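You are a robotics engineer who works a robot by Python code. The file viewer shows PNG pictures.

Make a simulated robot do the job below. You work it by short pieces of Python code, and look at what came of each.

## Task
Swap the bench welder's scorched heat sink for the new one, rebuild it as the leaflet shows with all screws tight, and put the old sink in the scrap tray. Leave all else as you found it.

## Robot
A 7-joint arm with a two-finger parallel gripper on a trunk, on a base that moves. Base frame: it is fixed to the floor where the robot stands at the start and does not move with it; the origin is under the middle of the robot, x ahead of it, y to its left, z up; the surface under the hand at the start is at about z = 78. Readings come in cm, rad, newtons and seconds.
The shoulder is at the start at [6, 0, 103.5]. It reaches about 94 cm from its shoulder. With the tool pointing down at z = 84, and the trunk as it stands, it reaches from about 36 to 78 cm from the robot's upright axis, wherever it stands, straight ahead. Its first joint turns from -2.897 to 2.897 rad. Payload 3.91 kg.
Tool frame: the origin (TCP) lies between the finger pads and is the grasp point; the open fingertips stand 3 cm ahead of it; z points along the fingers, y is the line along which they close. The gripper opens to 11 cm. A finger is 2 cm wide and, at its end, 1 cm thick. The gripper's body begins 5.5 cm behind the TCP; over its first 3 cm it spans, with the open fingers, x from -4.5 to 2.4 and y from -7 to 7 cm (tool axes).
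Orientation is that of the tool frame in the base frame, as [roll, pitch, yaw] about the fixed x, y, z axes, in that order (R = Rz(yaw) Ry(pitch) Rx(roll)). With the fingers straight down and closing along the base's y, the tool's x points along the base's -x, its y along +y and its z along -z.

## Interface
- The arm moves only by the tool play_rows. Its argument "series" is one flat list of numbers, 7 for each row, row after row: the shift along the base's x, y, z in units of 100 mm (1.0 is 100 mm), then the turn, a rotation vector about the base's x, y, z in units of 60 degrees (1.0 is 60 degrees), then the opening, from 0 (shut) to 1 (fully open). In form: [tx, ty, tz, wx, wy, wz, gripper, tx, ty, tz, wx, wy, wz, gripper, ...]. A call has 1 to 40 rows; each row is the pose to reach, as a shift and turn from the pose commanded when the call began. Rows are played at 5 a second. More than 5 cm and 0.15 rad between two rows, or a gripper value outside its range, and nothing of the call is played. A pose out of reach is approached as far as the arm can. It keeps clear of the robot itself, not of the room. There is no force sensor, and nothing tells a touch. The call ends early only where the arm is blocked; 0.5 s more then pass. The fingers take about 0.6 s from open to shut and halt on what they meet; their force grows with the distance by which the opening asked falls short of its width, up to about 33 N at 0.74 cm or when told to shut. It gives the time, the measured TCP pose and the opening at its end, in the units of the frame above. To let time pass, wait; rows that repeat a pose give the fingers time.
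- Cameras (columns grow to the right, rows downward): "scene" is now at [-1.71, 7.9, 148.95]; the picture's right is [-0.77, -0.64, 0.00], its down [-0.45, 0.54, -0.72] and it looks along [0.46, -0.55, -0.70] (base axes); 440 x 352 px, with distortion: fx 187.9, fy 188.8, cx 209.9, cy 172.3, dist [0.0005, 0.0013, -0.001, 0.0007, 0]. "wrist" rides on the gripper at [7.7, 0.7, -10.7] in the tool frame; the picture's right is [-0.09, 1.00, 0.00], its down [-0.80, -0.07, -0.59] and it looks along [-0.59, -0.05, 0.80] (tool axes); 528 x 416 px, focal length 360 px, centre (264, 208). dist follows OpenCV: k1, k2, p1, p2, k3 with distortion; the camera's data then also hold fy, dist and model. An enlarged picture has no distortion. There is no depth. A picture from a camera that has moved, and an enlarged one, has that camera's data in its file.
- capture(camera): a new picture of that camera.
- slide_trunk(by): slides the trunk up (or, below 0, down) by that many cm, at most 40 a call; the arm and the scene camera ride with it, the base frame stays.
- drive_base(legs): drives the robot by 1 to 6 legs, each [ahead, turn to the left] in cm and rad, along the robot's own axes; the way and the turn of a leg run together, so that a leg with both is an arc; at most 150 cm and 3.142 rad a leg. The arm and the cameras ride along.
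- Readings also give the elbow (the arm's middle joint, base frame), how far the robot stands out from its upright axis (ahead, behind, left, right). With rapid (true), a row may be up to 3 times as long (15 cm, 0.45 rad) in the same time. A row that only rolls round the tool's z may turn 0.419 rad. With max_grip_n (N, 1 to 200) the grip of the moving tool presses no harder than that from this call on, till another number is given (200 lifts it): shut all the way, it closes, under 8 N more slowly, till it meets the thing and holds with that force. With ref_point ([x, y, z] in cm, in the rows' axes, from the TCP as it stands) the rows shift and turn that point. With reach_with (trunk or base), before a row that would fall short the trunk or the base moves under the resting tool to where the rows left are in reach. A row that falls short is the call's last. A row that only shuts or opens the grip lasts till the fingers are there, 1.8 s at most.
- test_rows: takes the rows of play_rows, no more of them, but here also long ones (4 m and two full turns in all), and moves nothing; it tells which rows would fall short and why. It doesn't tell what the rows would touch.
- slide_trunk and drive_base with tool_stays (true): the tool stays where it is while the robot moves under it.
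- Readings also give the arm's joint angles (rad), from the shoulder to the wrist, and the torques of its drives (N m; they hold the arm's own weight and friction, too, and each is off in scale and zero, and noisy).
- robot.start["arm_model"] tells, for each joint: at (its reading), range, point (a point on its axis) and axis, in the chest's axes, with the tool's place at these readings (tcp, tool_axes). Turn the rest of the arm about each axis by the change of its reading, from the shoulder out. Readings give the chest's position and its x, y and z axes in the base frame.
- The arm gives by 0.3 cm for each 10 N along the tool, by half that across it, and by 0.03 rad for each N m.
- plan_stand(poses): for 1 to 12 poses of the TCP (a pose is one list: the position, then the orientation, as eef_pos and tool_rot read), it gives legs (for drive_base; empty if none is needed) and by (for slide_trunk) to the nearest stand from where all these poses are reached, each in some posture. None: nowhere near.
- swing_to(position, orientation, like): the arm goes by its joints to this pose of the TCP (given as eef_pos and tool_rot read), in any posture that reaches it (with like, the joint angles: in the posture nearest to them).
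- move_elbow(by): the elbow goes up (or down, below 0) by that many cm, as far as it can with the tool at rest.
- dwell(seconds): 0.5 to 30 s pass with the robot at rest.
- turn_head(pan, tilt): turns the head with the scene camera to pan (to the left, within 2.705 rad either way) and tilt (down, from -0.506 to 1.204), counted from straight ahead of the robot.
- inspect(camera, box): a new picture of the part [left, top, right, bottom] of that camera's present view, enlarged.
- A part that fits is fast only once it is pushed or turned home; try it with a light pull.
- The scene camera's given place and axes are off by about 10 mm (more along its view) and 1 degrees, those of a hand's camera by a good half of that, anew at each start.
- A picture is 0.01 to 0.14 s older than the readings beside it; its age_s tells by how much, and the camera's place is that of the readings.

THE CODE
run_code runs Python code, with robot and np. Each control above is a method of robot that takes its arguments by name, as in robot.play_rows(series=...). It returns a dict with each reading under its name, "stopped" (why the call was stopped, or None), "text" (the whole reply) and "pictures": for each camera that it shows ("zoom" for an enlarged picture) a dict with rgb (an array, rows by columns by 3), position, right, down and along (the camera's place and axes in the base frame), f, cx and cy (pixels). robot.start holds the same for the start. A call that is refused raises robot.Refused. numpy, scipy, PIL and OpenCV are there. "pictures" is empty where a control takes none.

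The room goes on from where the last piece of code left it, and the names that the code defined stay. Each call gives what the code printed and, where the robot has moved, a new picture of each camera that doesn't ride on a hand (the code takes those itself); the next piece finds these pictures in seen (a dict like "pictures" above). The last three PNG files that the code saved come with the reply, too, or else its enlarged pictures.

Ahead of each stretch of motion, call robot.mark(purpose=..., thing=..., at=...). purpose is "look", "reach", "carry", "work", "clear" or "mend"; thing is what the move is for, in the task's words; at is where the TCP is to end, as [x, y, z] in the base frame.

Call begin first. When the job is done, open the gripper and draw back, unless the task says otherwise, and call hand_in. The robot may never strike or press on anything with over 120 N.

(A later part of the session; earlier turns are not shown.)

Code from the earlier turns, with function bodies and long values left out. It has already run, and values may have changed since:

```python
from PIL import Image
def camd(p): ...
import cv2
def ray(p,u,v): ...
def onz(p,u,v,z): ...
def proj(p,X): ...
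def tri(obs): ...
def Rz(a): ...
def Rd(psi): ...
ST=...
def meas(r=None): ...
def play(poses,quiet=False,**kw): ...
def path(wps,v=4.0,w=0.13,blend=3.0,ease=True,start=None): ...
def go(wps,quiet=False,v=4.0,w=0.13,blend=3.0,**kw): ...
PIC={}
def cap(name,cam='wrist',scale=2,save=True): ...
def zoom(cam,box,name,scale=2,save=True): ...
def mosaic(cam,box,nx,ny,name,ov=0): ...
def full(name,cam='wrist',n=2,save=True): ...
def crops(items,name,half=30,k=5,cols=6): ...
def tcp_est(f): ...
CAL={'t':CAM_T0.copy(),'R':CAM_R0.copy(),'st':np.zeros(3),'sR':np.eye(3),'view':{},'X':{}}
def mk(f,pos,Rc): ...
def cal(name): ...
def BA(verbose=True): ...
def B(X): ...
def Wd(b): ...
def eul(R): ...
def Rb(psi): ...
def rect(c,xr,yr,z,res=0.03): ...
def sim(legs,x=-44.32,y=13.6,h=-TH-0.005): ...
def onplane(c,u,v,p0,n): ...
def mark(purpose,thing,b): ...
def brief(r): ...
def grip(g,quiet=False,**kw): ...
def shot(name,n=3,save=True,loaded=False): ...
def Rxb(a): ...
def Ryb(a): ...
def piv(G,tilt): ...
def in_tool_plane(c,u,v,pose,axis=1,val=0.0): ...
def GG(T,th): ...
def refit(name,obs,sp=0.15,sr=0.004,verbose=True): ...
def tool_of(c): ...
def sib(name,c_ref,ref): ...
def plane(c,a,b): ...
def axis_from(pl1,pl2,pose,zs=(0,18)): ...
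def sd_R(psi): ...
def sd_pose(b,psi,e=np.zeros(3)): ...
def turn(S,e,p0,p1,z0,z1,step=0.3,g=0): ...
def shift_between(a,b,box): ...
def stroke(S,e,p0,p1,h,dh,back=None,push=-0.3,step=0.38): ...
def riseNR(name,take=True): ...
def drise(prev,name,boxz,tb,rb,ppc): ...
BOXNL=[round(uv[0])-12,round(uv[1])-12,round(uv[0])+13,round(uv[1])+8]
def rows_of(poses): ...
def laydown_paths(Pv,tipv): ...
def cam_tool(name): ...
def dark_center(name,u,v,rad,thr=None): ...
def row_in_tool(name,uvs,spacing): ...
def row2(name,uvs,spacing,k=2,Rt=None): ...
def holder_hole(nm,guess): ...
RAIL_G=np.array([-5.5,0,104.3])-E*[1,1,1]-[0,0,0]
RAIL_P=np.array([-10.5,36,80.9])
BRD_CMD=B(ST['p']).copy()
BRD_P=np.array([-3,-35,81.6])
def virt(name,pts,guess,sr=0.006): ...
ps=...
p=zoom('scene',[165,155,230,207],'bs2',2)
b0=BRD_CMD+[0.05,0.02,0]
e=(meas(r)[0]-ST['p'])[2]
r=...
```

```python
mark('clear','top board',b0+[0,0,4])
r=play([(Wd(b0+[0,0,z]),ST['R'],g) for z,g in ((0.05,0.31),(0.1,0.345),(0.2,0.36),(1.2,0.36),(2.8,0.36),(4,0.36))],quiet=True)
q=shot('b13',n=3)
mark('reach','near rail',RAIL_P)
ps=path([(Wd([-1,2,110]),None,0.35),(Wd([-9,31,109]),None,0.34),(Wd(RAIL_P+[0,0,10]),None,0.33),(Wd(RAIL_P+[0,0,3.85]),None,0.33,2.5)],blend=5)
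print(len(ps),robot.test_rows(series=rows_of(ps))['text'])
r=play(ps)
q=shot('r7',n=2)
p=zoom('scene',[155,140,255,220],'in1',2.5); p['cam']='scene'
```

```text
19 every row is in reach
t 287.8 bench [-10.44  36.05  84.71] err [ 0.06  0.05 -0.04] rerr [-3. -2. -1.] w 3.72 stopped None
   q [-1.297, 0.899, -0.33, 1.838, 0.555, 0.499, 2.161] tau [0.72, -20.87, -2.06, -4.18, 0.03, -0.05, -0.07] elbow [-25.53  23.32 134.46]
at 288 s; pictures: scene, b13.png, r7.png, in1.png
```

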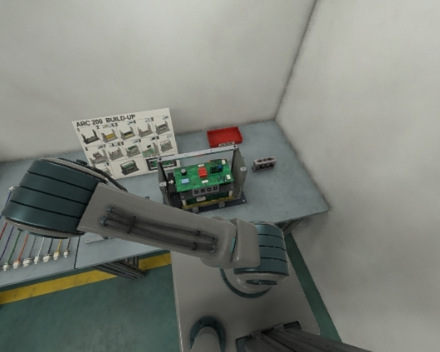

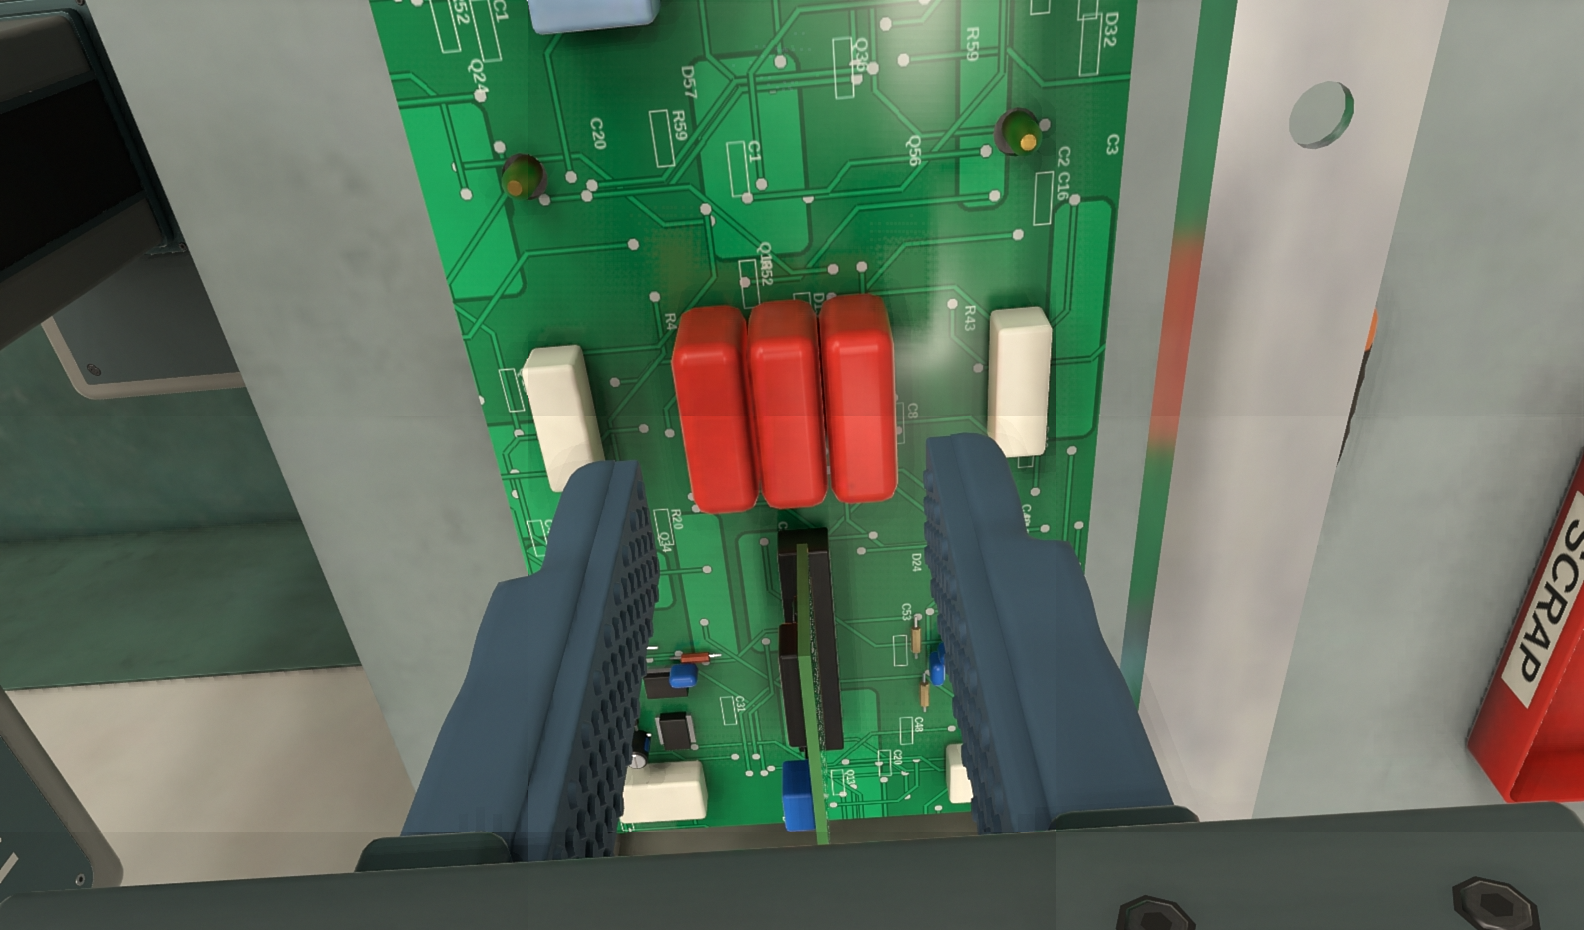

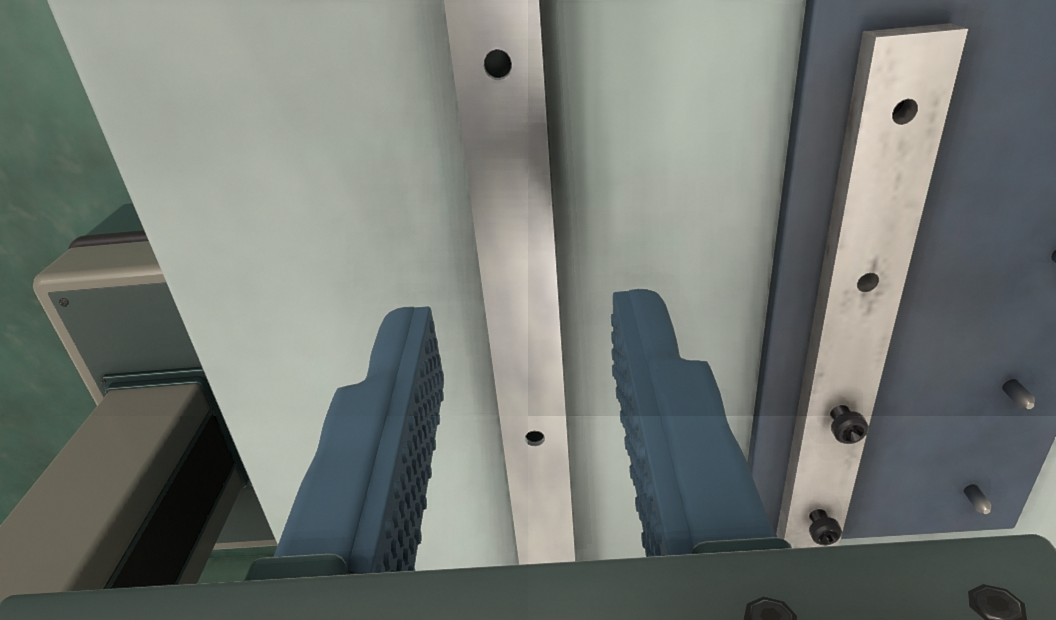

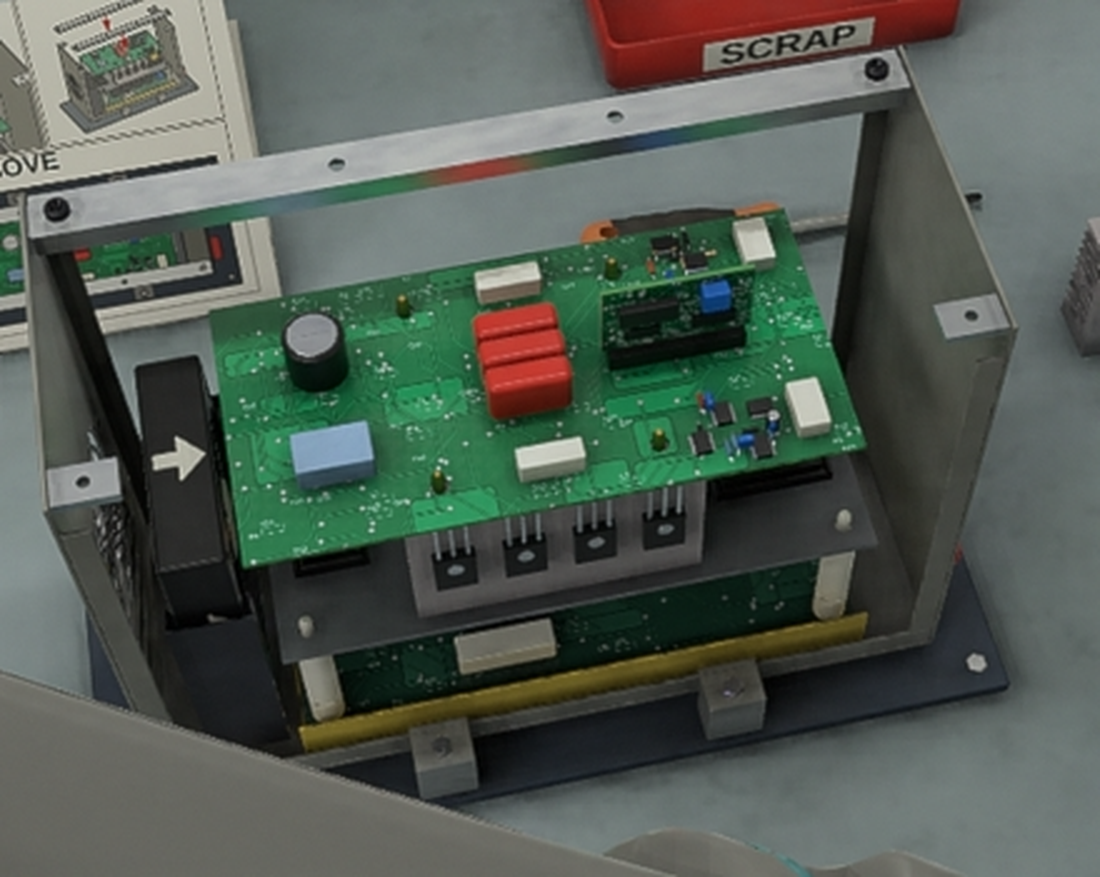

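```python
r=go([(Wd(RAIL_P+[0,0.05,0.02]),None,0.3,1.6)])
r=grip(0,max_grip_n=20)
mark('carry','near rail',RAIL_G)
r=go([(Wd(RAIL_P+[0,0,15]),None,0,3.5),(Wd([-10.3,24,107.5]),None,0),(Wd([-5.6,-0.1,109]),None,0),(Wd([-5.55,-0.1,106.0]),None,0,1.2)],blend=3)
q=shot('r8',n=3)
p=zoom('scene',[230,155,255,175],'tR',2,save=False); p['cam']='scene'
p=zoom('scene',BOXNL,'tL',2,save=False); p['cam']='scene'
Image.fromarray(cv2.resize(np.hstack([PIC['tL']['rgb'],PIC['tR']['rgb']]),None,fx=1.8,fy=1.8,interpolation=cv2.INTER_CUBIC)).save('c.png')
```

```text
t 288.9 bench [-10.55  35.98  80.97] err [-0.05 -0.07  0.05] rerr [-3.  0. -1.] w 3.32 stopped None
   q [-1.267, 0.977, -0.291, 1.808, 0.583, 0.443, 2.14] tau [0.54, -20.18, -1.66, -3.37, 0.05, 0.07, -0.09] elbow [-24.32  24.88 131.78]
STOPPED clock: 289.6
eef_pos: [38.84, 11.49, 80.98]
tool_rot: [3.142, 0.003, 1.272]
gripper_width: 2.72
joint angles: [-1.269, 0.976, -0.291, 1.808, 0.583, 0.443, 2.14]
joint torques: [-0.14, -20.64, -2.41, -4.36, -0.04, 0.1, 0.0]
elbow: [22.43, 4.91, 131.78]
joints allow a turn about the tool's z of: [1.222, -6.283]
trunk travel left (down, up): [-58.0, 3.0]
robot x, y, heading: [-3.45, -20.77, -0.298]
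stands out: [36.9, 25.4, 53.3, 25.8]
chest position: [-3.25, -20.55, 113.54]
chest axes: [[0.9565, -0.2916, 0.0], [0.2916, 0.9565, -0.0003], [0.0001, 0.0003, 1.0]]
head pan, tilt: [-0.201, 0.977]
stopped in row 1: the arm was blocked; the commanded pose is now the measured one
t 293.7 bench [ -5.46  -0.08 106.08] err [0.09 0.02 0.08] rerr [0. 0. 0.] w 0.0 stopped None
   q [-1.073, 0.08, -0.876, 2.405, 0.096, 0.688, 1.698] tau [0.04, -6.77, -0.18, -5.94, -0.08, -0.01, 0.04] elbow [-30.41  -3.47 151.24]
at 294 s; pictures: scene, r8.png, c.png
```

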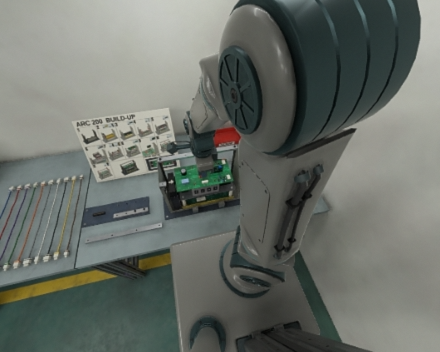

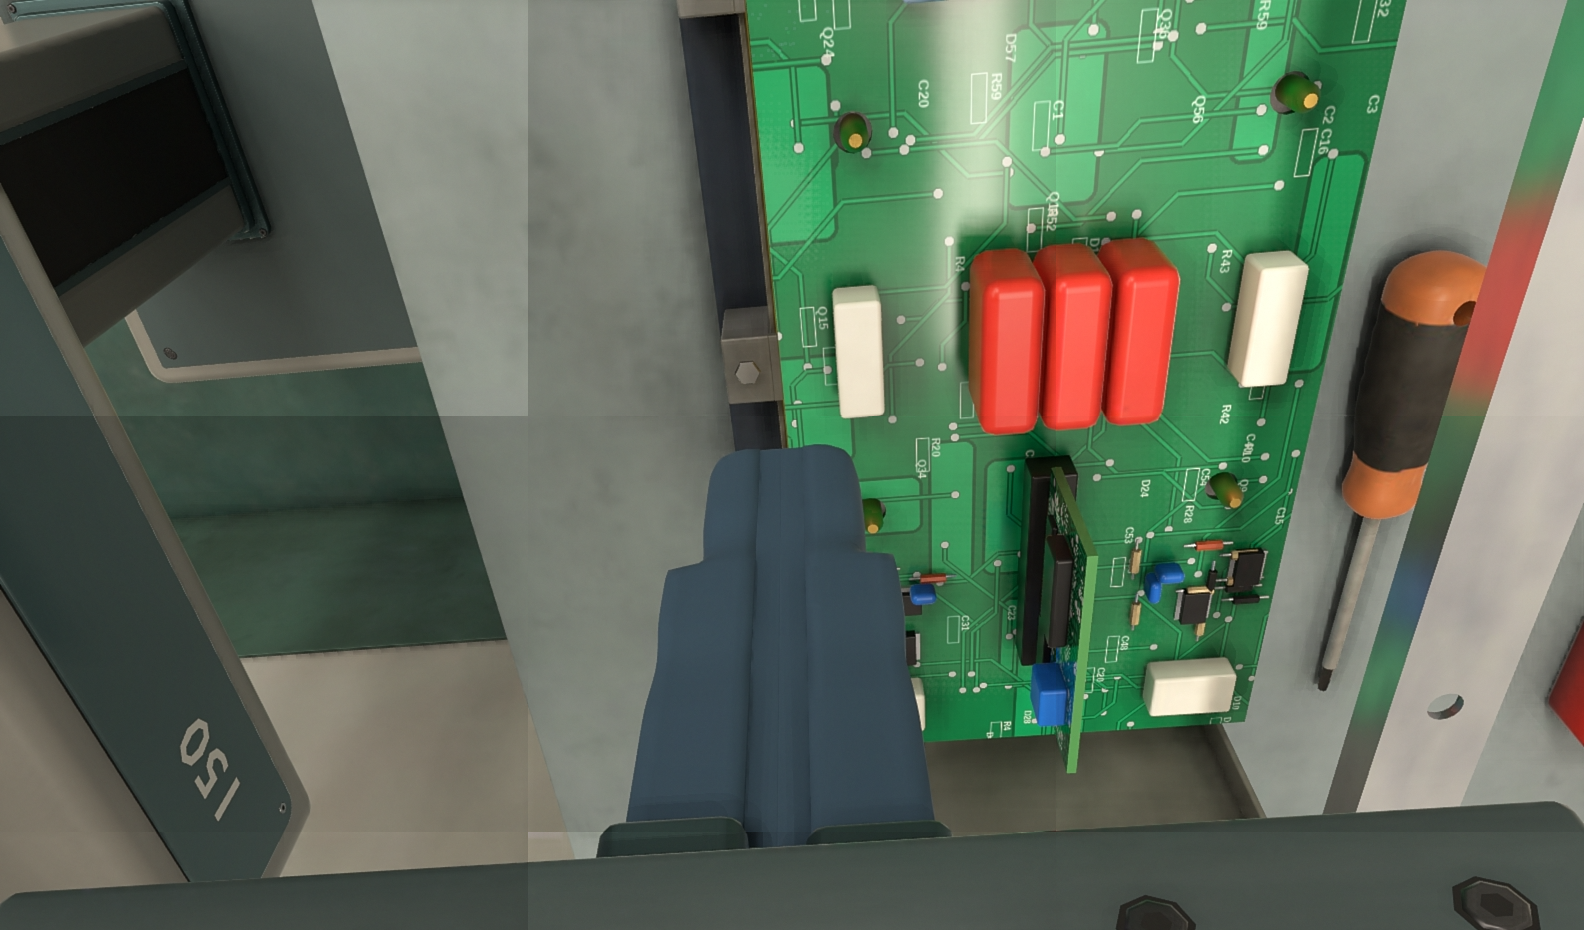

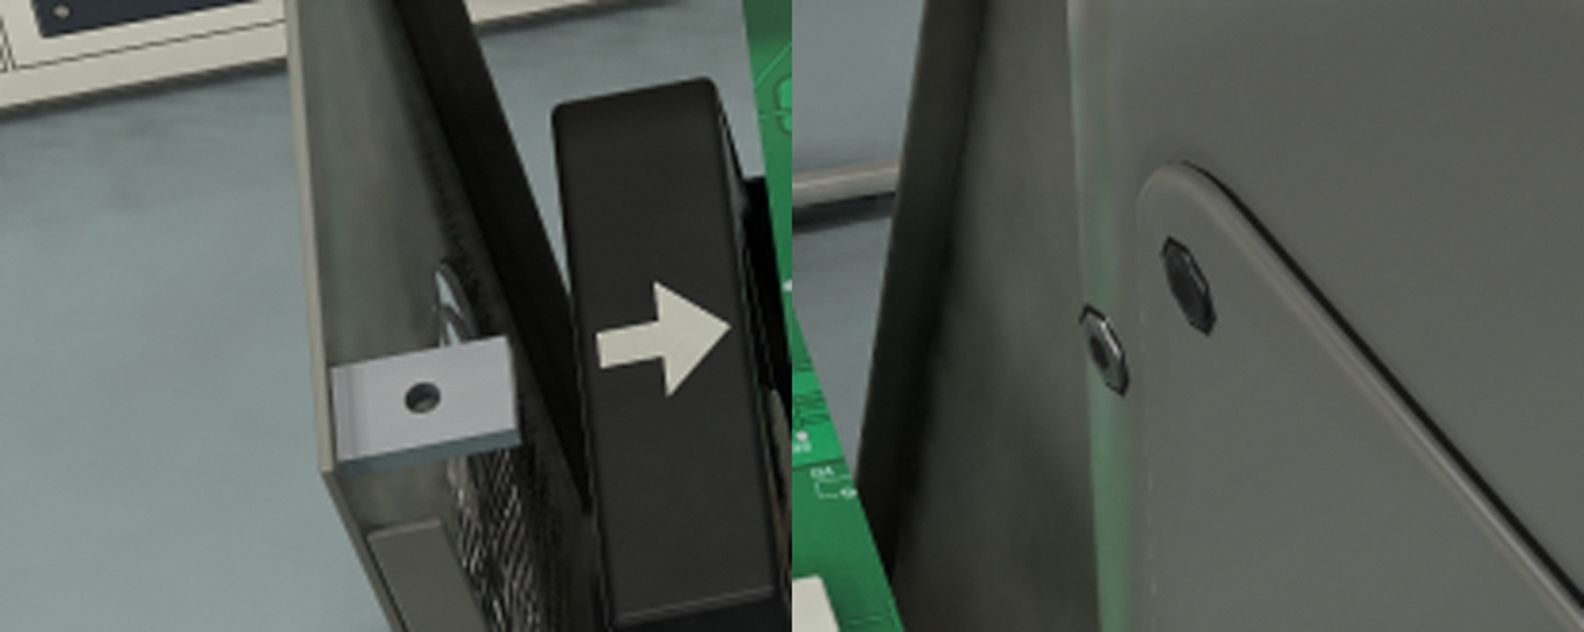

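```python
_play=play
class Halt(Exception): pass
def play(poses,quiet=False,**kw):
    r=_play(poses,quiet=quiet,**kw)
    if r['stopped']: raise Halt('stopped')
    return r
q=mosaic('scene',[76,190,172,254],2,2,'railchk'); q['cam']='scene'
cs=cal('railchk')
for y in (-14.7,-5,5,14.7): print(proj(cs,Wd([-10.5,36+y,78.75])))
print(proj(cs,CAL['X']['h4']),proj(cs,CAL['X']['h3']))
```

```text
[762.46 350.64]
[552.31 395.64]
[329.37 443.37]
[106.75 491.04]
[372.35 260.59] [457.28 243.52]
at 294 s; pictures: railchk.png
```

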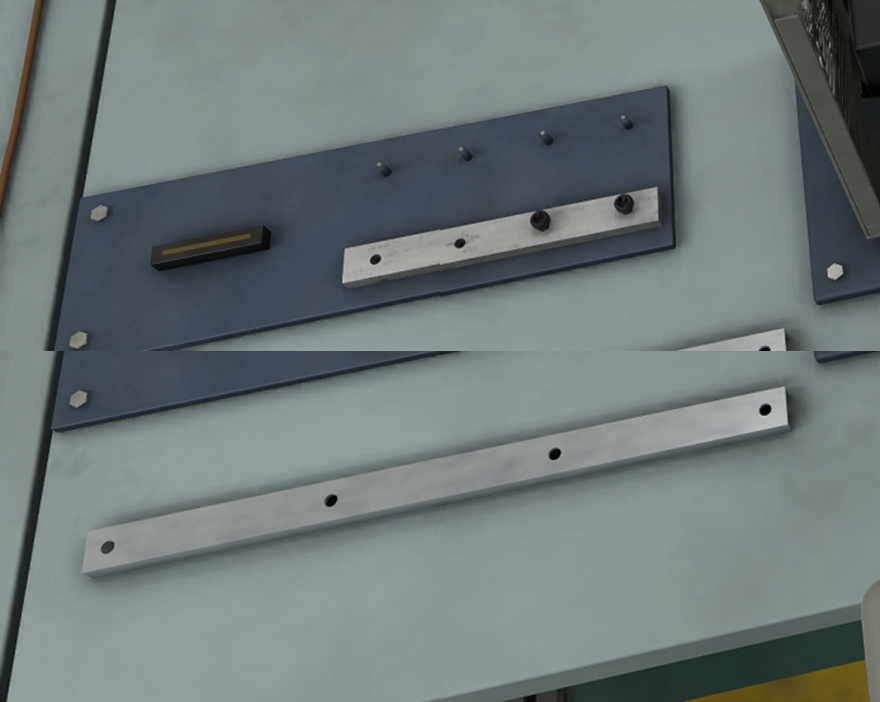

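```python
mark('mend','near rail',RAIL_P+[0,0,0.2])
r=go([(Wd([-5.8,2,109]),None,0.2),(Wd([-10,29,108]),None,0.33),(Wd(RAIL_P+[0,0,10]),None,0.32),(Wd(RAIL_P+[-0.05,0.05,2]),None,0.3,3),(Wd(RAIL_P+[-0.05,0.05,0.18]),None,0.28,1.0)],blend=5)
r=grip(0,max_grip_n=20)
q=shot('r9',n=3)
```

```text
t 298.1 bench [-10.35  36.16  81.15] err [0.2  0.11 0.07] rerr [-2. -2.  0.] w 3.13 stopped None
   q [-1.278, 0.977, -0.305, 1.806, 0.597, 0.452, 2.126] tau [0.33, -21.41, -2.11, -3.66, -0.02, -0.02, -0.02] elbow [-24.73  25.14 131.72]
t 299.1 bench [-10.36  36.14  81.12] err [0.19 0.09 0.04] rerr [-2. -2.  0.] w 1.84 stopped None
   q [-1.278, 0.977, -0.304, 1.806, 0.599, 0.45, 2.126] tau [0.75, -20.93, -2.04, -3.76, 0.05, -0.09, -0.1] elbow [-24.73  25.14 131.72]
at 299 s; pictures: scene, r9.png
```

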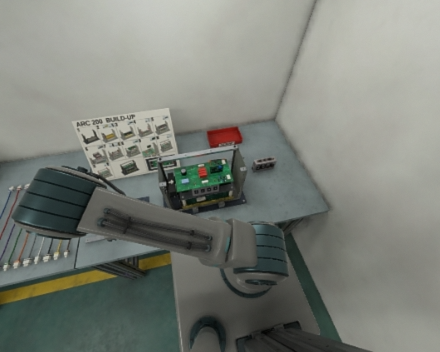

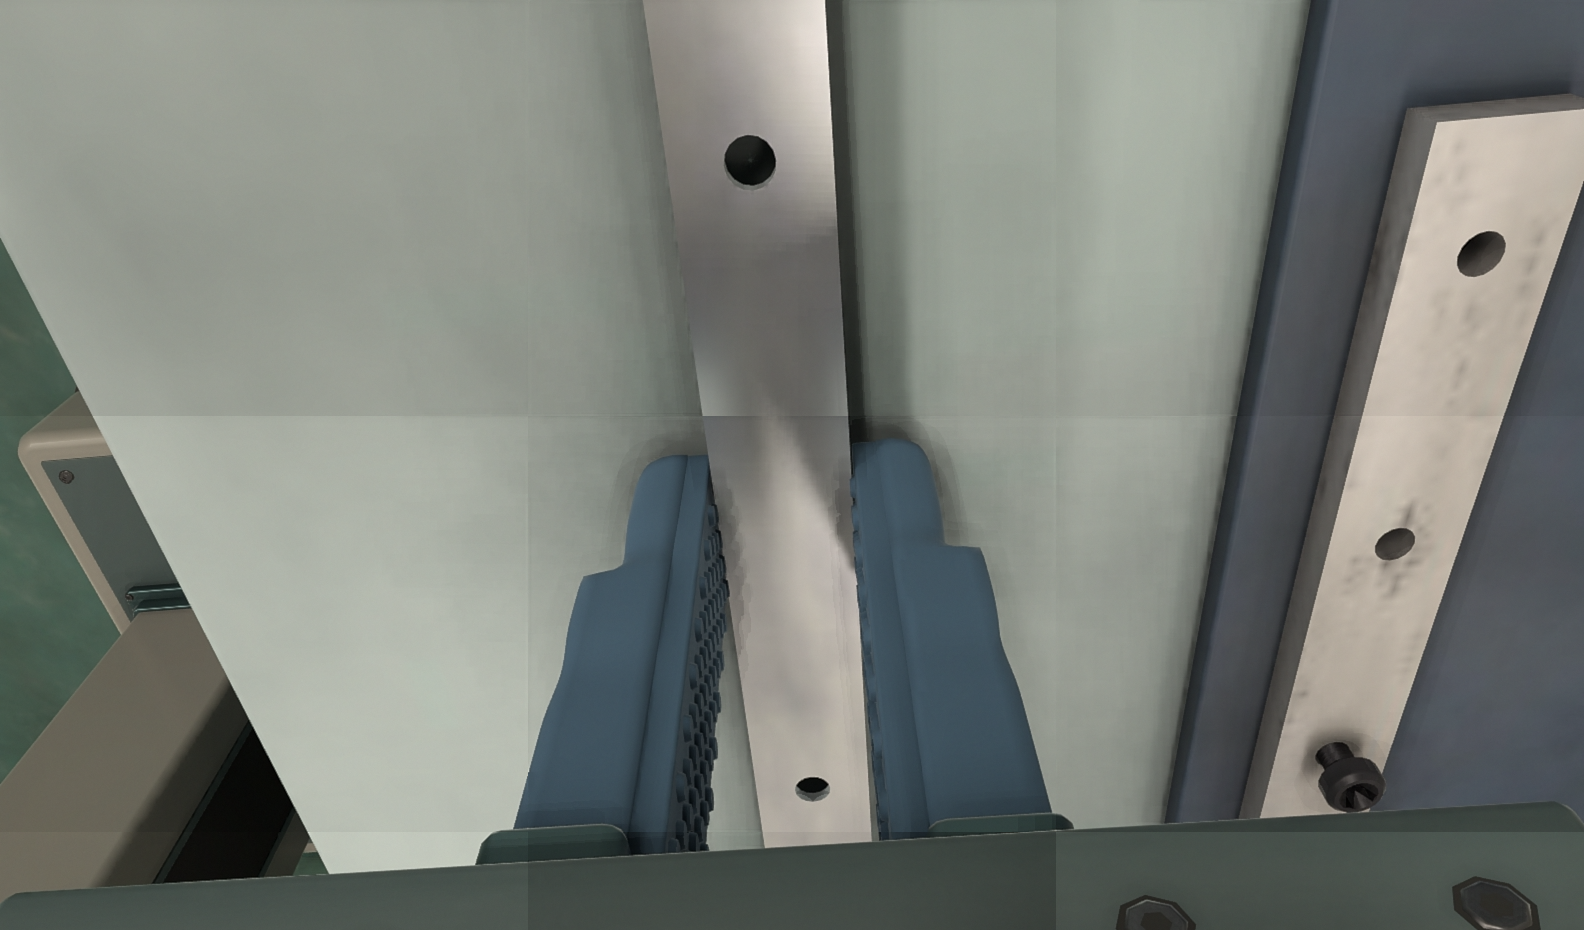

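```python
N1,N2=CAL['X']['holeN1'],CAL['X']['holeN2']
g=(Wd([-5.5,0,104.8]),Rb(-np.pi/2))
pv,Rv=virt('r9',[(N1,750,162.5),(N2,812.5,789)],g,sr=0.002)
p4,R4=virt('r4',[(N1,747,171),(N2,813,814)],g,sr=0.002)
mark('carry','near rail',B(pv))
tg=B(pv)-[0.12,0.05,0.05]
r=go([(Wd(RAIL_P+[0,0,15]),None,0,3.5),(Wd([-10.3,24,108]),None,0),(Wd(tg+[0,0,4.5]),None,0),(Wd(tg+[0,0,1.5]),None,0,1.2)],blend=3)
q=shot('r10',n=3)
def ends():
    p=zoom('scene',[230,155,255,175],'tR',2,save=False); p['cam']='scene'
    p=zoom('scene',BOXNL,'tL',2,save=False); p['cam']='scene'
    Image.fromarray(cv2.resize(np.hstack([PIC['tL']['rgb'],PIC['tR']['rgb']]),None,fx=1.8,fy=1.8,interpolation=cv2.INTER_CUBIC)).save('c.png')
ends()
```

```text
r9 virtual tool [ -5.51   0.07 104.93] rot [-0.  0.  2.] res [0. 0.]
r4 virtual tool [ -5.5   0.  104.3] rot [ 0.  -0.   1.1] res [0. 0.]
t 303.3 bench [ -5.6    0.3  106.35] err [ 0.03  0.28 -0.03] rerr [-2. -2.  0.] w 1.84 stopped None
   q [-1.108, 0.066, -0.899, 2.407, 0.075, 0.695, 1.726] tau [0.26, -5.55, 0.1, -6.15, 0.02, -0.04, -0.05] elbow [-30.43  -3.83 151.18]
at 303 s; pictures: scene, r10.png, c.png
```

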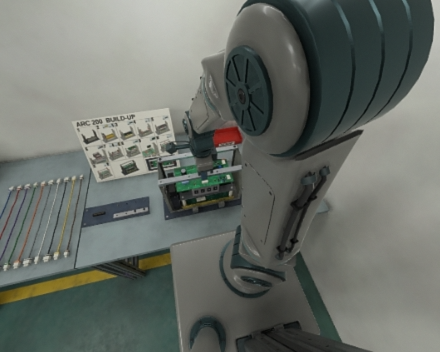

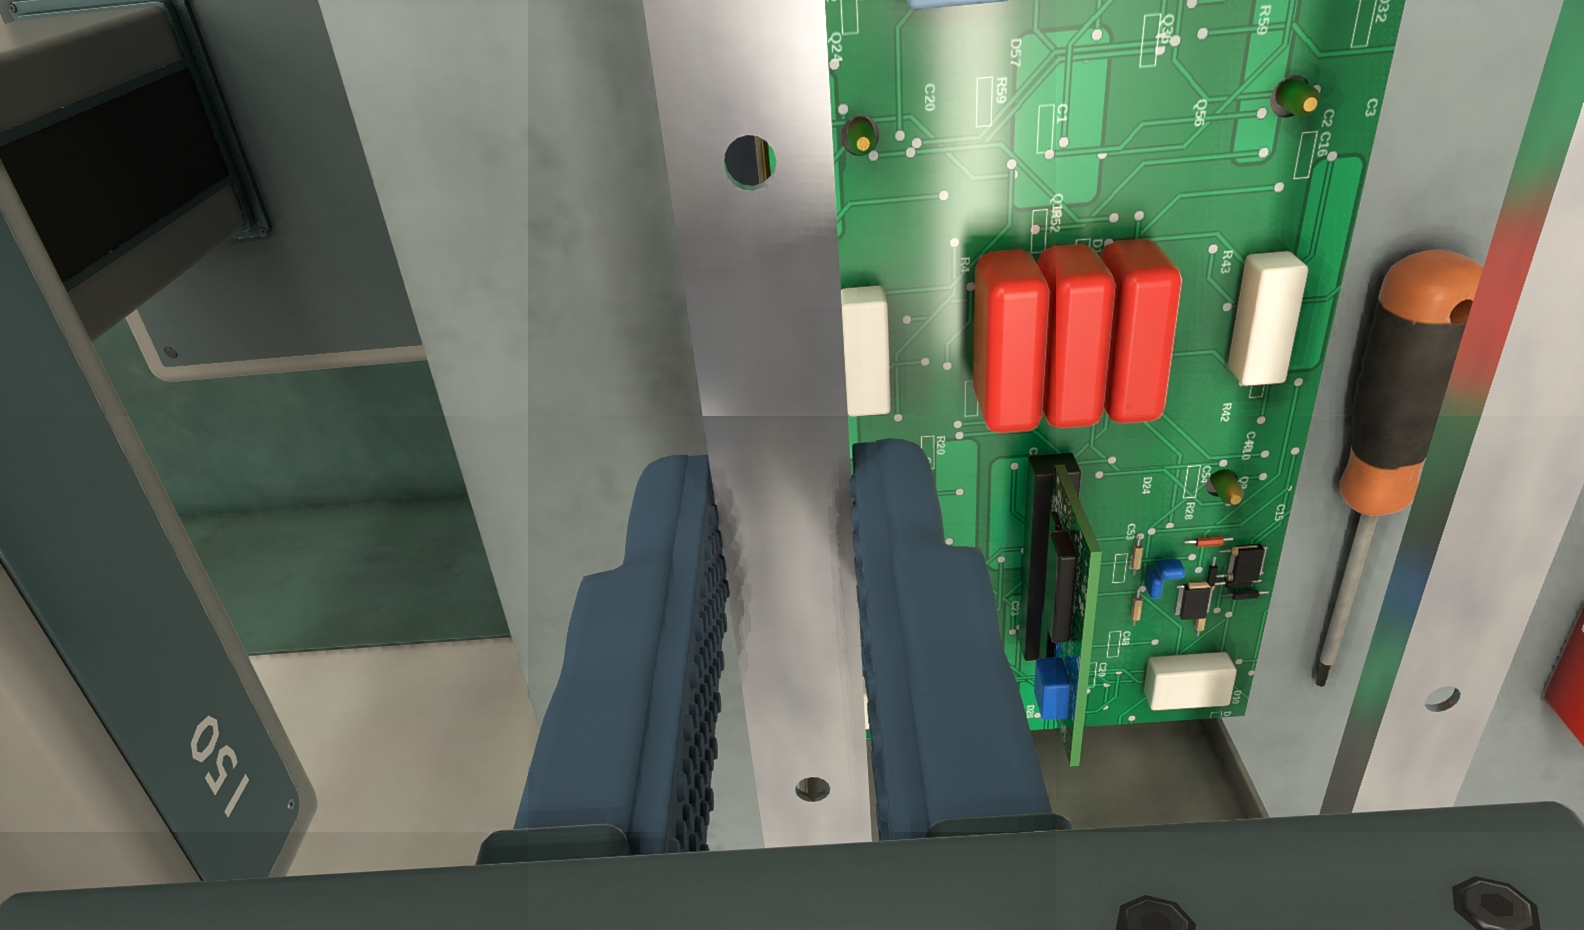

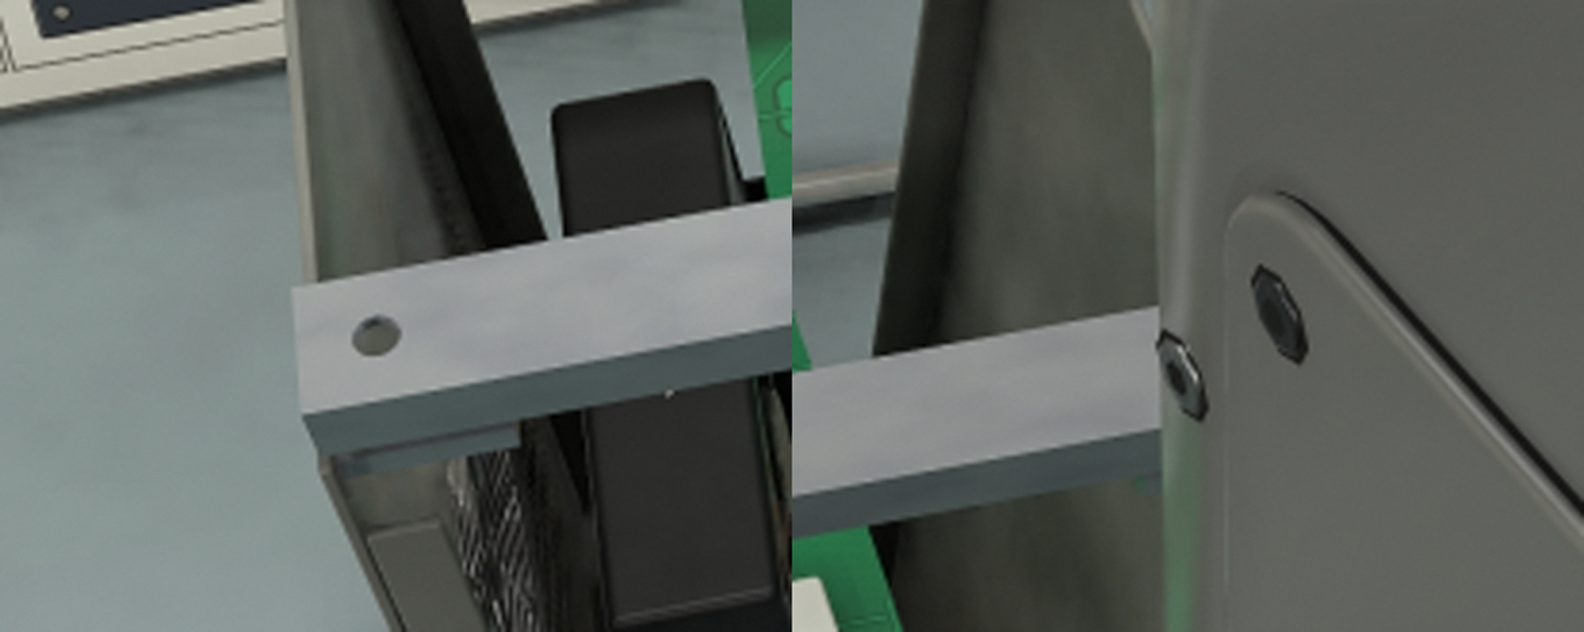

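```python
def match(a,u,v,b,u2,v2,h=14,m=25):
    A=PIC[a]['rgb'];Bm=PIC[b]['rgb']; k=4; u,v,u2,v2=[int(round(x)) for x in (u,v,u2,v2)]
    t=cv2.resize(A[v-h:v+h,u-h:u+h],None,fx=k,fy=k,interpolation=cv2.INTER_CUBIC); s=cv2.resize(Bm[v2-h-m:v2+h+m,u2-h-m:u2+h+m],None,fx=k,fy=k,interpolation=cv2.INTER_CUBIC)
    _,mx,_,loc=cv2.minMaxLoc(cv2.matchTemplate(s,t,cv2.TM_CCOEFF_NORMED)); return u2-m+loc[0]/k,v2-m+loc[1]/k,round(mx,2)
ref2={'pinFL':(1362,110,96.2),'pinFR':(1272,537,96.2),'F2':(1513,769,102.6),'sdtip':(1348,710,78.0),'sdhole':(1503,326,80.7),'base':(169,362,20.0)}
ref3={k:match('r2',u,v,'r3',u,v,h=22 if k=='F2' else 14) for k,(u,v,z) in ref2.items()}; print(ref3)
h1_=match('r2',747,170,'r3',747,170,h=32); h2_=match('r2',817,812,'r3',815,812,h=22,m=12); print(h1_,h2_)
p3,R3=virt('r3',[(N1,)+h1_[:2],(N2,)+h2_[:2],(CAL['X']['holeF2'],)+ref3['F2'][:2],(Wd([3.89,3.44,96.2]),)+ref3['pinFL'][:2],(Wd([3.9,-4.56,96.2]),)+ref3['pinFR'][:2]],(Wd([-5.5,0,104.3]),Rb(-np.pi/2)),sr=0.003)
c3_=mk(PIC['r3'],p3+R3@CAL['t'],R3@CAL['R']); RS={k:onz(c3_,*ref3[k][:2],ref2[k][2]) for k in ref2}
N1r,N2r=onz(c3_,*h1_[:2],102.6),onz(c3_,*h2_[:2],102.6)
def rail_off(name,obs,holes):
    pa,Ra=virt(name,[(RS[k],)+uv for k,uv in obs.items()],(ST['p'],Rb(-np.pi/2)),sr=0.003)
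    pv,Rv=virt(name,[(N1r,)+holes[0],(N2r,)+holes[1]],(Wd([-5.5,0,104.9]),Rb(-np.pi/2)),sr=0.002)
    out=[]
    for y in (14.7,-14.7):
        Pm=Wd([-5.5,y,102.6]); out.append(B(pa+Ra@(Rv.T@(Pm-pv)))-B(Pm)); print(y,out[-1])
    return np.array(out)
o=rail_off('r10',{'pinFL':(1310,104),'pinFR':(1235,498),'F2':(1442,699),'sdtip':(1321,684),'base':(171,352)},[(750,162.5),(812.5,789)])
csL=refit('tL',[([-6.53,15.92,102.6],323/1.8,462/1.8)],sp=0.01,sr=0.0001,verbose=False)
hl=match('rsL',232,219,'rsL',232,219); im=cv2.resize(np.hstack([PIC['rsL']['rgb'],PIC['rsR']['rgb']]),None,fx=1.8,fy=1.8,interpolation=cv2.INTER_CUBIC); Image.fromarray(im).save('c.png')
J=np.array([proj(csL,Wd(np.array([-5.5,14.7,102.6])+d))-proj(csL,Wd([-5.5,14.7,102.6])) for d in np.eye(3)])*1.8; print('px per cm (x,y,z)',J,'predicted shift of left hole',o[0]@J)
```

```text
{'pinFL': (1361.75, 115.0, 0.99), 'pinFR': (1269.5, 540.25, 0.99), 'F2': (1509.0, 773.0, 1.0), 'sdtip': (1343.25, 712.75, 0.99), 'sdhole': (1499.75, 330.5, 0.99), 'base': (165.0, 358.75, 0.95)}
(747.25, 171.75, 0.99) (813.5, 813.25, 0.99)
r3 virtual tool [ -5.51   0.01 104.31] rot [-0.4  3.7  0.7] res [0.8 0.6 1.6 1.8 1.2]
r10 virtual tool [ -5.57   0.29 106.35] rot [-3.2 -0.8  0.7] res [0.5 0.8 1.1 0.9 0.5]
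r10 virtual tool [ -5.51   0.06 104.91] rot [0.  0.  2.3] res [0. 0.]
14.7 [-0.03  0.22  1.39]
-14.7 [-0.07  0.22  1.49]
px per cm (x,y,z) [[ -5.79 -66.17]
 [-80.48  15.23]
 [-17.87 -41.95]] predicted shift of left hole [-42.23 -53.23]
at 303 s; pictures: c.png
```

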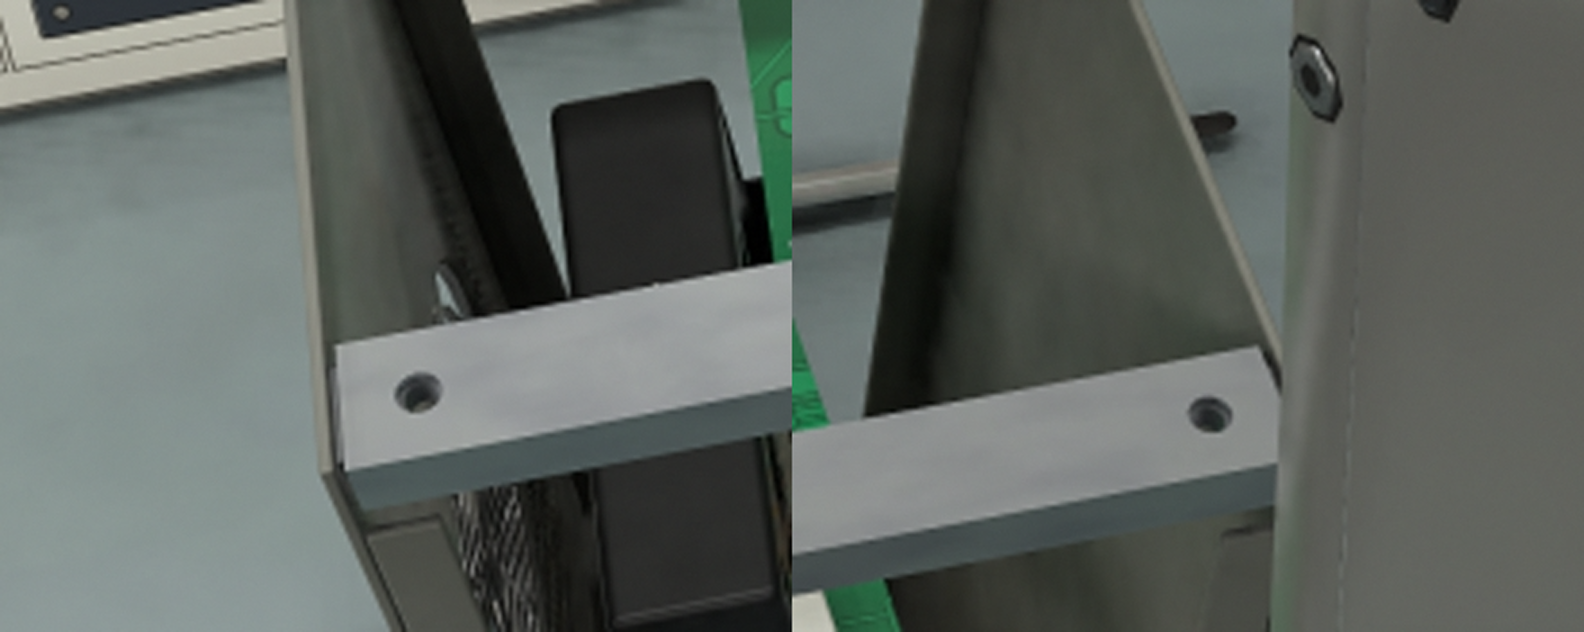

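```python
b0=B(ST['p'])
r=play([(Wd(b0+[0.02,-0.22,-z]),ST['R'],0) for z in (0.1,0.3)])
def rail_now(nm,prev,obs):
    q=shot(nm,n=3,save=False)
    o2={k:match(prev,u,v,nm,u,v,h=20 if k=='F2' else 13,m=38) for k,(u,v) in obs.items()}; print({k:v[2] for k,v in o2.items()})
    o2={k:v[:2] for k,v in o2.items()}
    hs=[match('r10',750,162,nm,750,162,h=32,m=8),match('r10',812,789,nm,812,789,h=20,m=8)]
    return rail_off(nm,o2,[(hs[0][0],hs[0][1]+0.5),(hs[1][0]+0.5,hs[1][1])]),o2
o,ob=rail_now('r11','r10',{'pinFL':(1310,104),'pinFR':(1235,498),'F2':(1442,699),'sdtip':(1321,684),'base':(171,352)})
ends()
```

```text
t 304.1 bench [ -5.61  -0.11 106.09] err [-0.01  0.1   0.01] rerr [-2. -2.  0.] w 1.84 stopped None
   q [-1.096, 0.077, -0.901, 2.409, 0.089, 0.684, 1.702] tau [-0.25, -5.9, -0.16, -6.59, 0.0, 0.1, 0.0] elbow [-30.63  -3.68 151.06]
{'pinFL': 0.99, 'pinFR': 0.98, 'F2': 0.99, 'sdtip': 0.99, 'base': 0.97}
r11 virtual tool [ -5.47  -0.03 106.05] rot [-3.6 -1.2  0.4] res [0.4 0.8 0.9 0.8 0.4]
r11 virtual tool [ -5.51   0.06 104.91] rot [0. 0. 2.] res [0. 0.]
14.7 [ 0.06 -0.1   1.09]
-14.7 [ 0.01 -0.1   1.19]
at 304 s; pictures: scene, c.png
```

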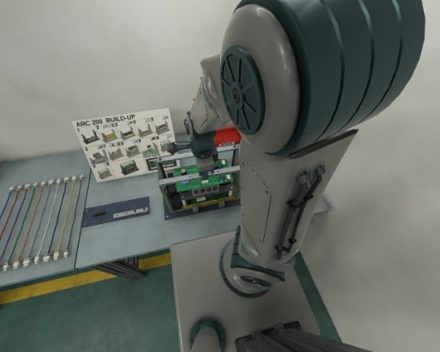

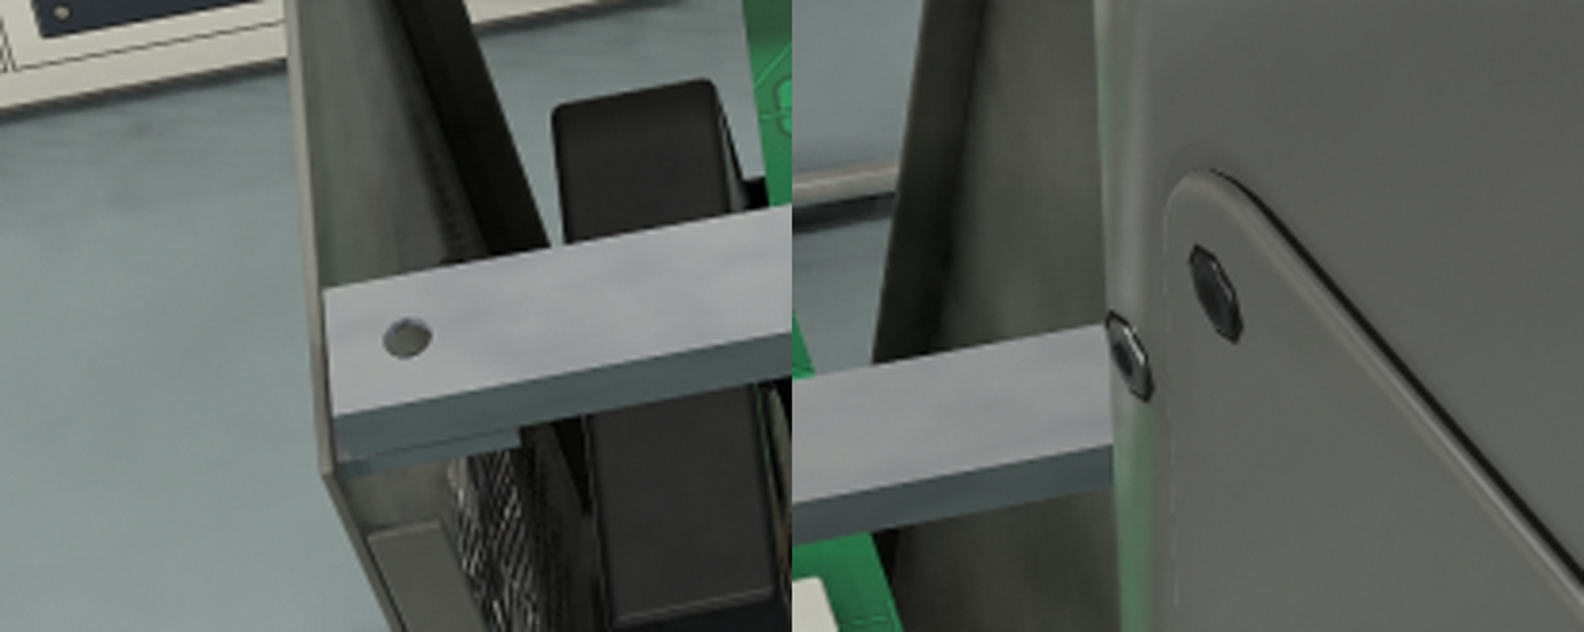

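```python
b0=B(ST['p'])
r=play([(Wd(b0+[-0.04,0.06,-z]),ST['R'],0) for z in (0.05,0.3,0.55)])
o,ob=rail_now('r12','r11',ob)
ends()
```

```text
t 305.2 bench [ -5.65  -0.19 105.54] err [-0.   -0.05  0.01] rerr [-2. -2.  2.] w 1.84 stopped None
   q [-1.168, 0.101, -0.983, 2.419, 0.129, 0.668, 1.658] tau [0.51, -6.52, -0.45, -6.31, -0.12, 0.02, 0.0] elbow [-30.3   -2.71 151.11]
{'pinFL': 0.99, 'pinFR': 0.98, 'F2': 0.97, 'sdtip': 0.99, 'base': 0.96}
r12 virtual tool [ -5.61  -0.01 105.62] rot [-3.8 -0.9  1.9] res [0.5 1.  1.2 0.8 0.5]
r12 virtual tool [ -5.51   0.06 104.91] rot [0.  0.  2.3] res [0. 0.]
14.7 [-0.09 -0.08  0.65]
-14.7 [-0.1  -0.08  0.76]
at 305 s; pictures: scene, c.png
```

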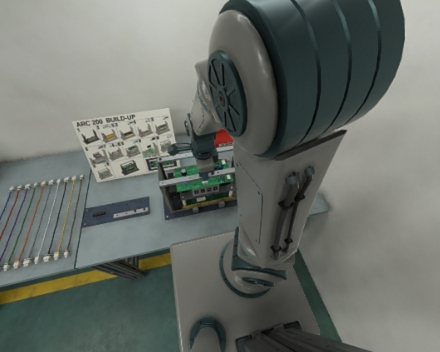

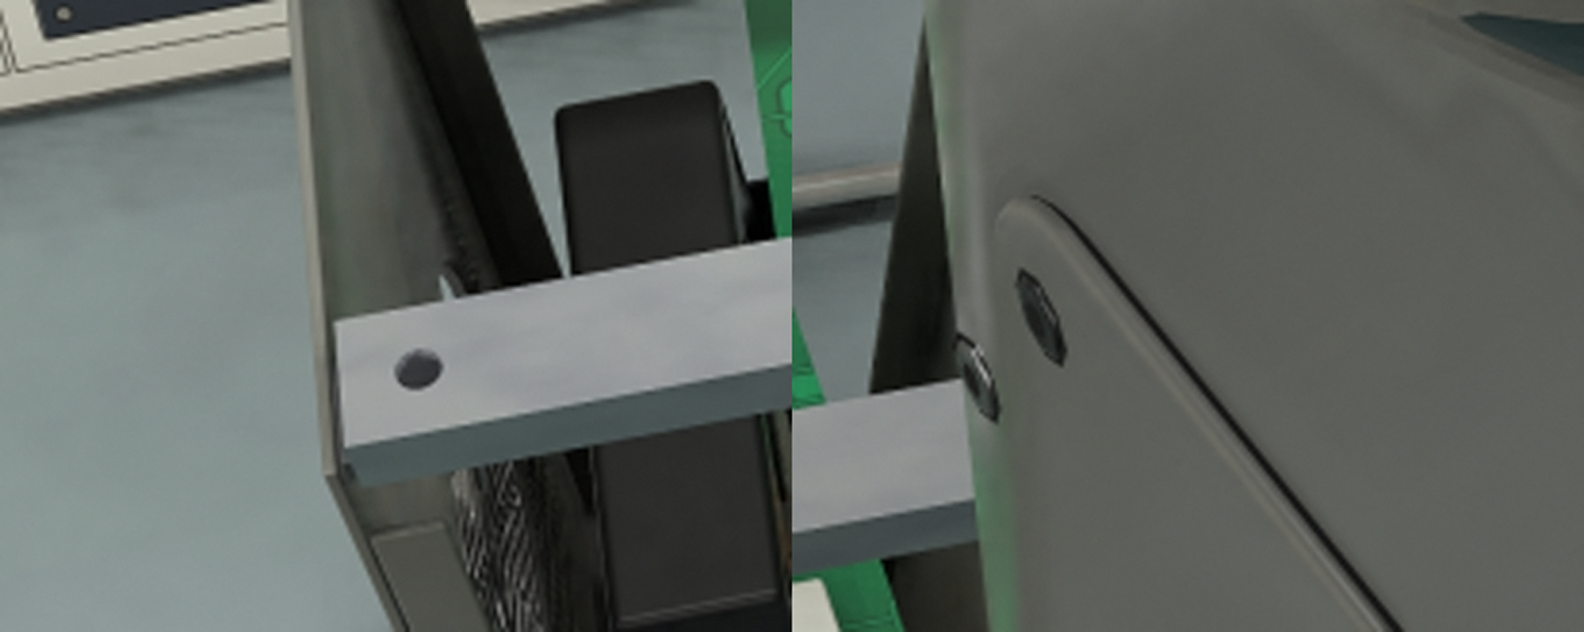

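```python
b0=B(ST['p'])
r=play([(Wd(b0+[0.06,0.06,-z]),ST['R'],0) for z in (0.2,0.45,0.65,0.75)])
o,ob=rail_now('r13','r12',ob)
ends()
```

```text
t 306.2 bench [ -5.62  -0.01 104.96] err [-0.03  0.07  0.18] rerr [-2. -2.  0.] w 1.84 stopped None
   q [-1.148, 0.131, -0.967, 2.423, 0.173, 0.649, 1.621] tau [0.69, -5.63, -0.44, -6.15, 0.05, -0.21, -0.08] elbow [-29.75  -1.69 150.94]
{'pinFL': 0.99, 'pinFR': 0.96, 'F2': 0.97, 'sdtip': 0.99, 'base': 0.95}
r13 virtual tool [ -5.57   0.11 104.95] rot [-3.2 -0.9  0. ] res [0.8 0.5 1.1 0.9 0.7]
r13 virtual tool [ -5.51   0.06 104.91] rot [0.  0.  0.9] res [0. 0.]
14.7 [-0.05  0.04 -0.01]
-14.7 [-0.07  0.04  0.08]
at 306 s; pictures: scene, c.png
```

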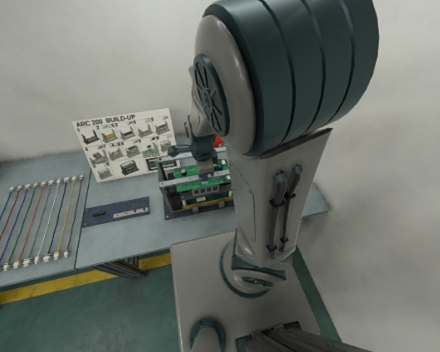

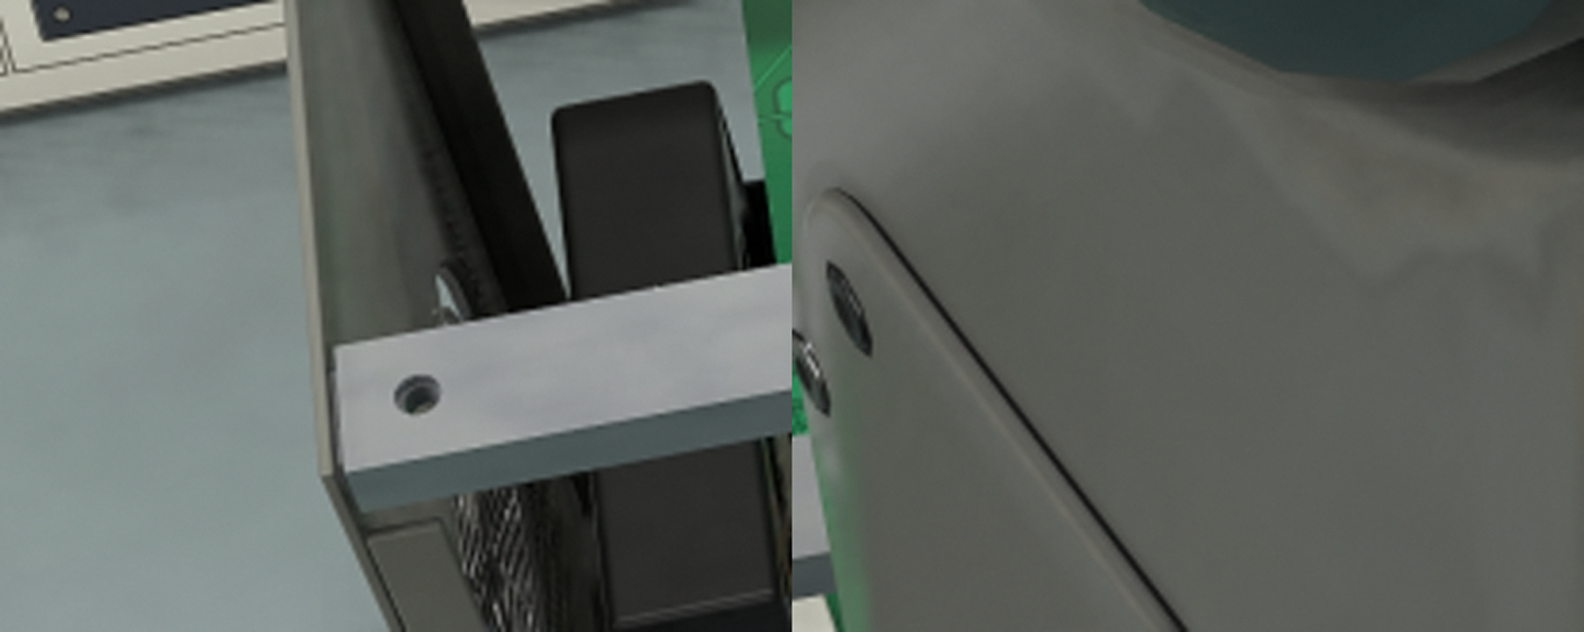

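```python
b0=B(ST['p'])
mark('clear','near rail',b0+[0,0,3])
r=play([(Wd(b0+[0.02,0,z]),ST['R'],g) for z,g in ((0.1,0.16),(0.12,0.21),(0.2,0.27),(1.2,0.28))],quiet=True)
mark('reach','near left screw',[-2.05,31.45,82.6])
ps=path([(Wd(b0+[0,1,6]),Rb(-1.45),0.27),(Wd([-2.3,30.5,110]),Rb(-0.1),0.2),(Wd([-2.05,31.4,100]),Rb(0),0.2),(Wd([-2.05,31.4,84.6]),None,0.2,3.2)],blend=4)
print(len(ps),robot.test_rows(series=rows_of(ps))['text'])
r=play(ps)
q=shot('h9',n=3); ends()
```

```text
21 every row is in reach
t 312.3 bench [-2.11 31.37 84.72] err [-0.06 -0.03  0.12] rerr [-2.  4. -1.] w 2.25 stopped None
   q [-1.073, 0.908, -0.293, 1.791, 0.482, 0.517, 0.466] tau [0.38, -21.03, -1.93, -4.27, -0.09, -0.02, -0.03] elbow [-19.3   20.73 134.22]
at 312 s; pictures: scene, h9.png, c.png
```

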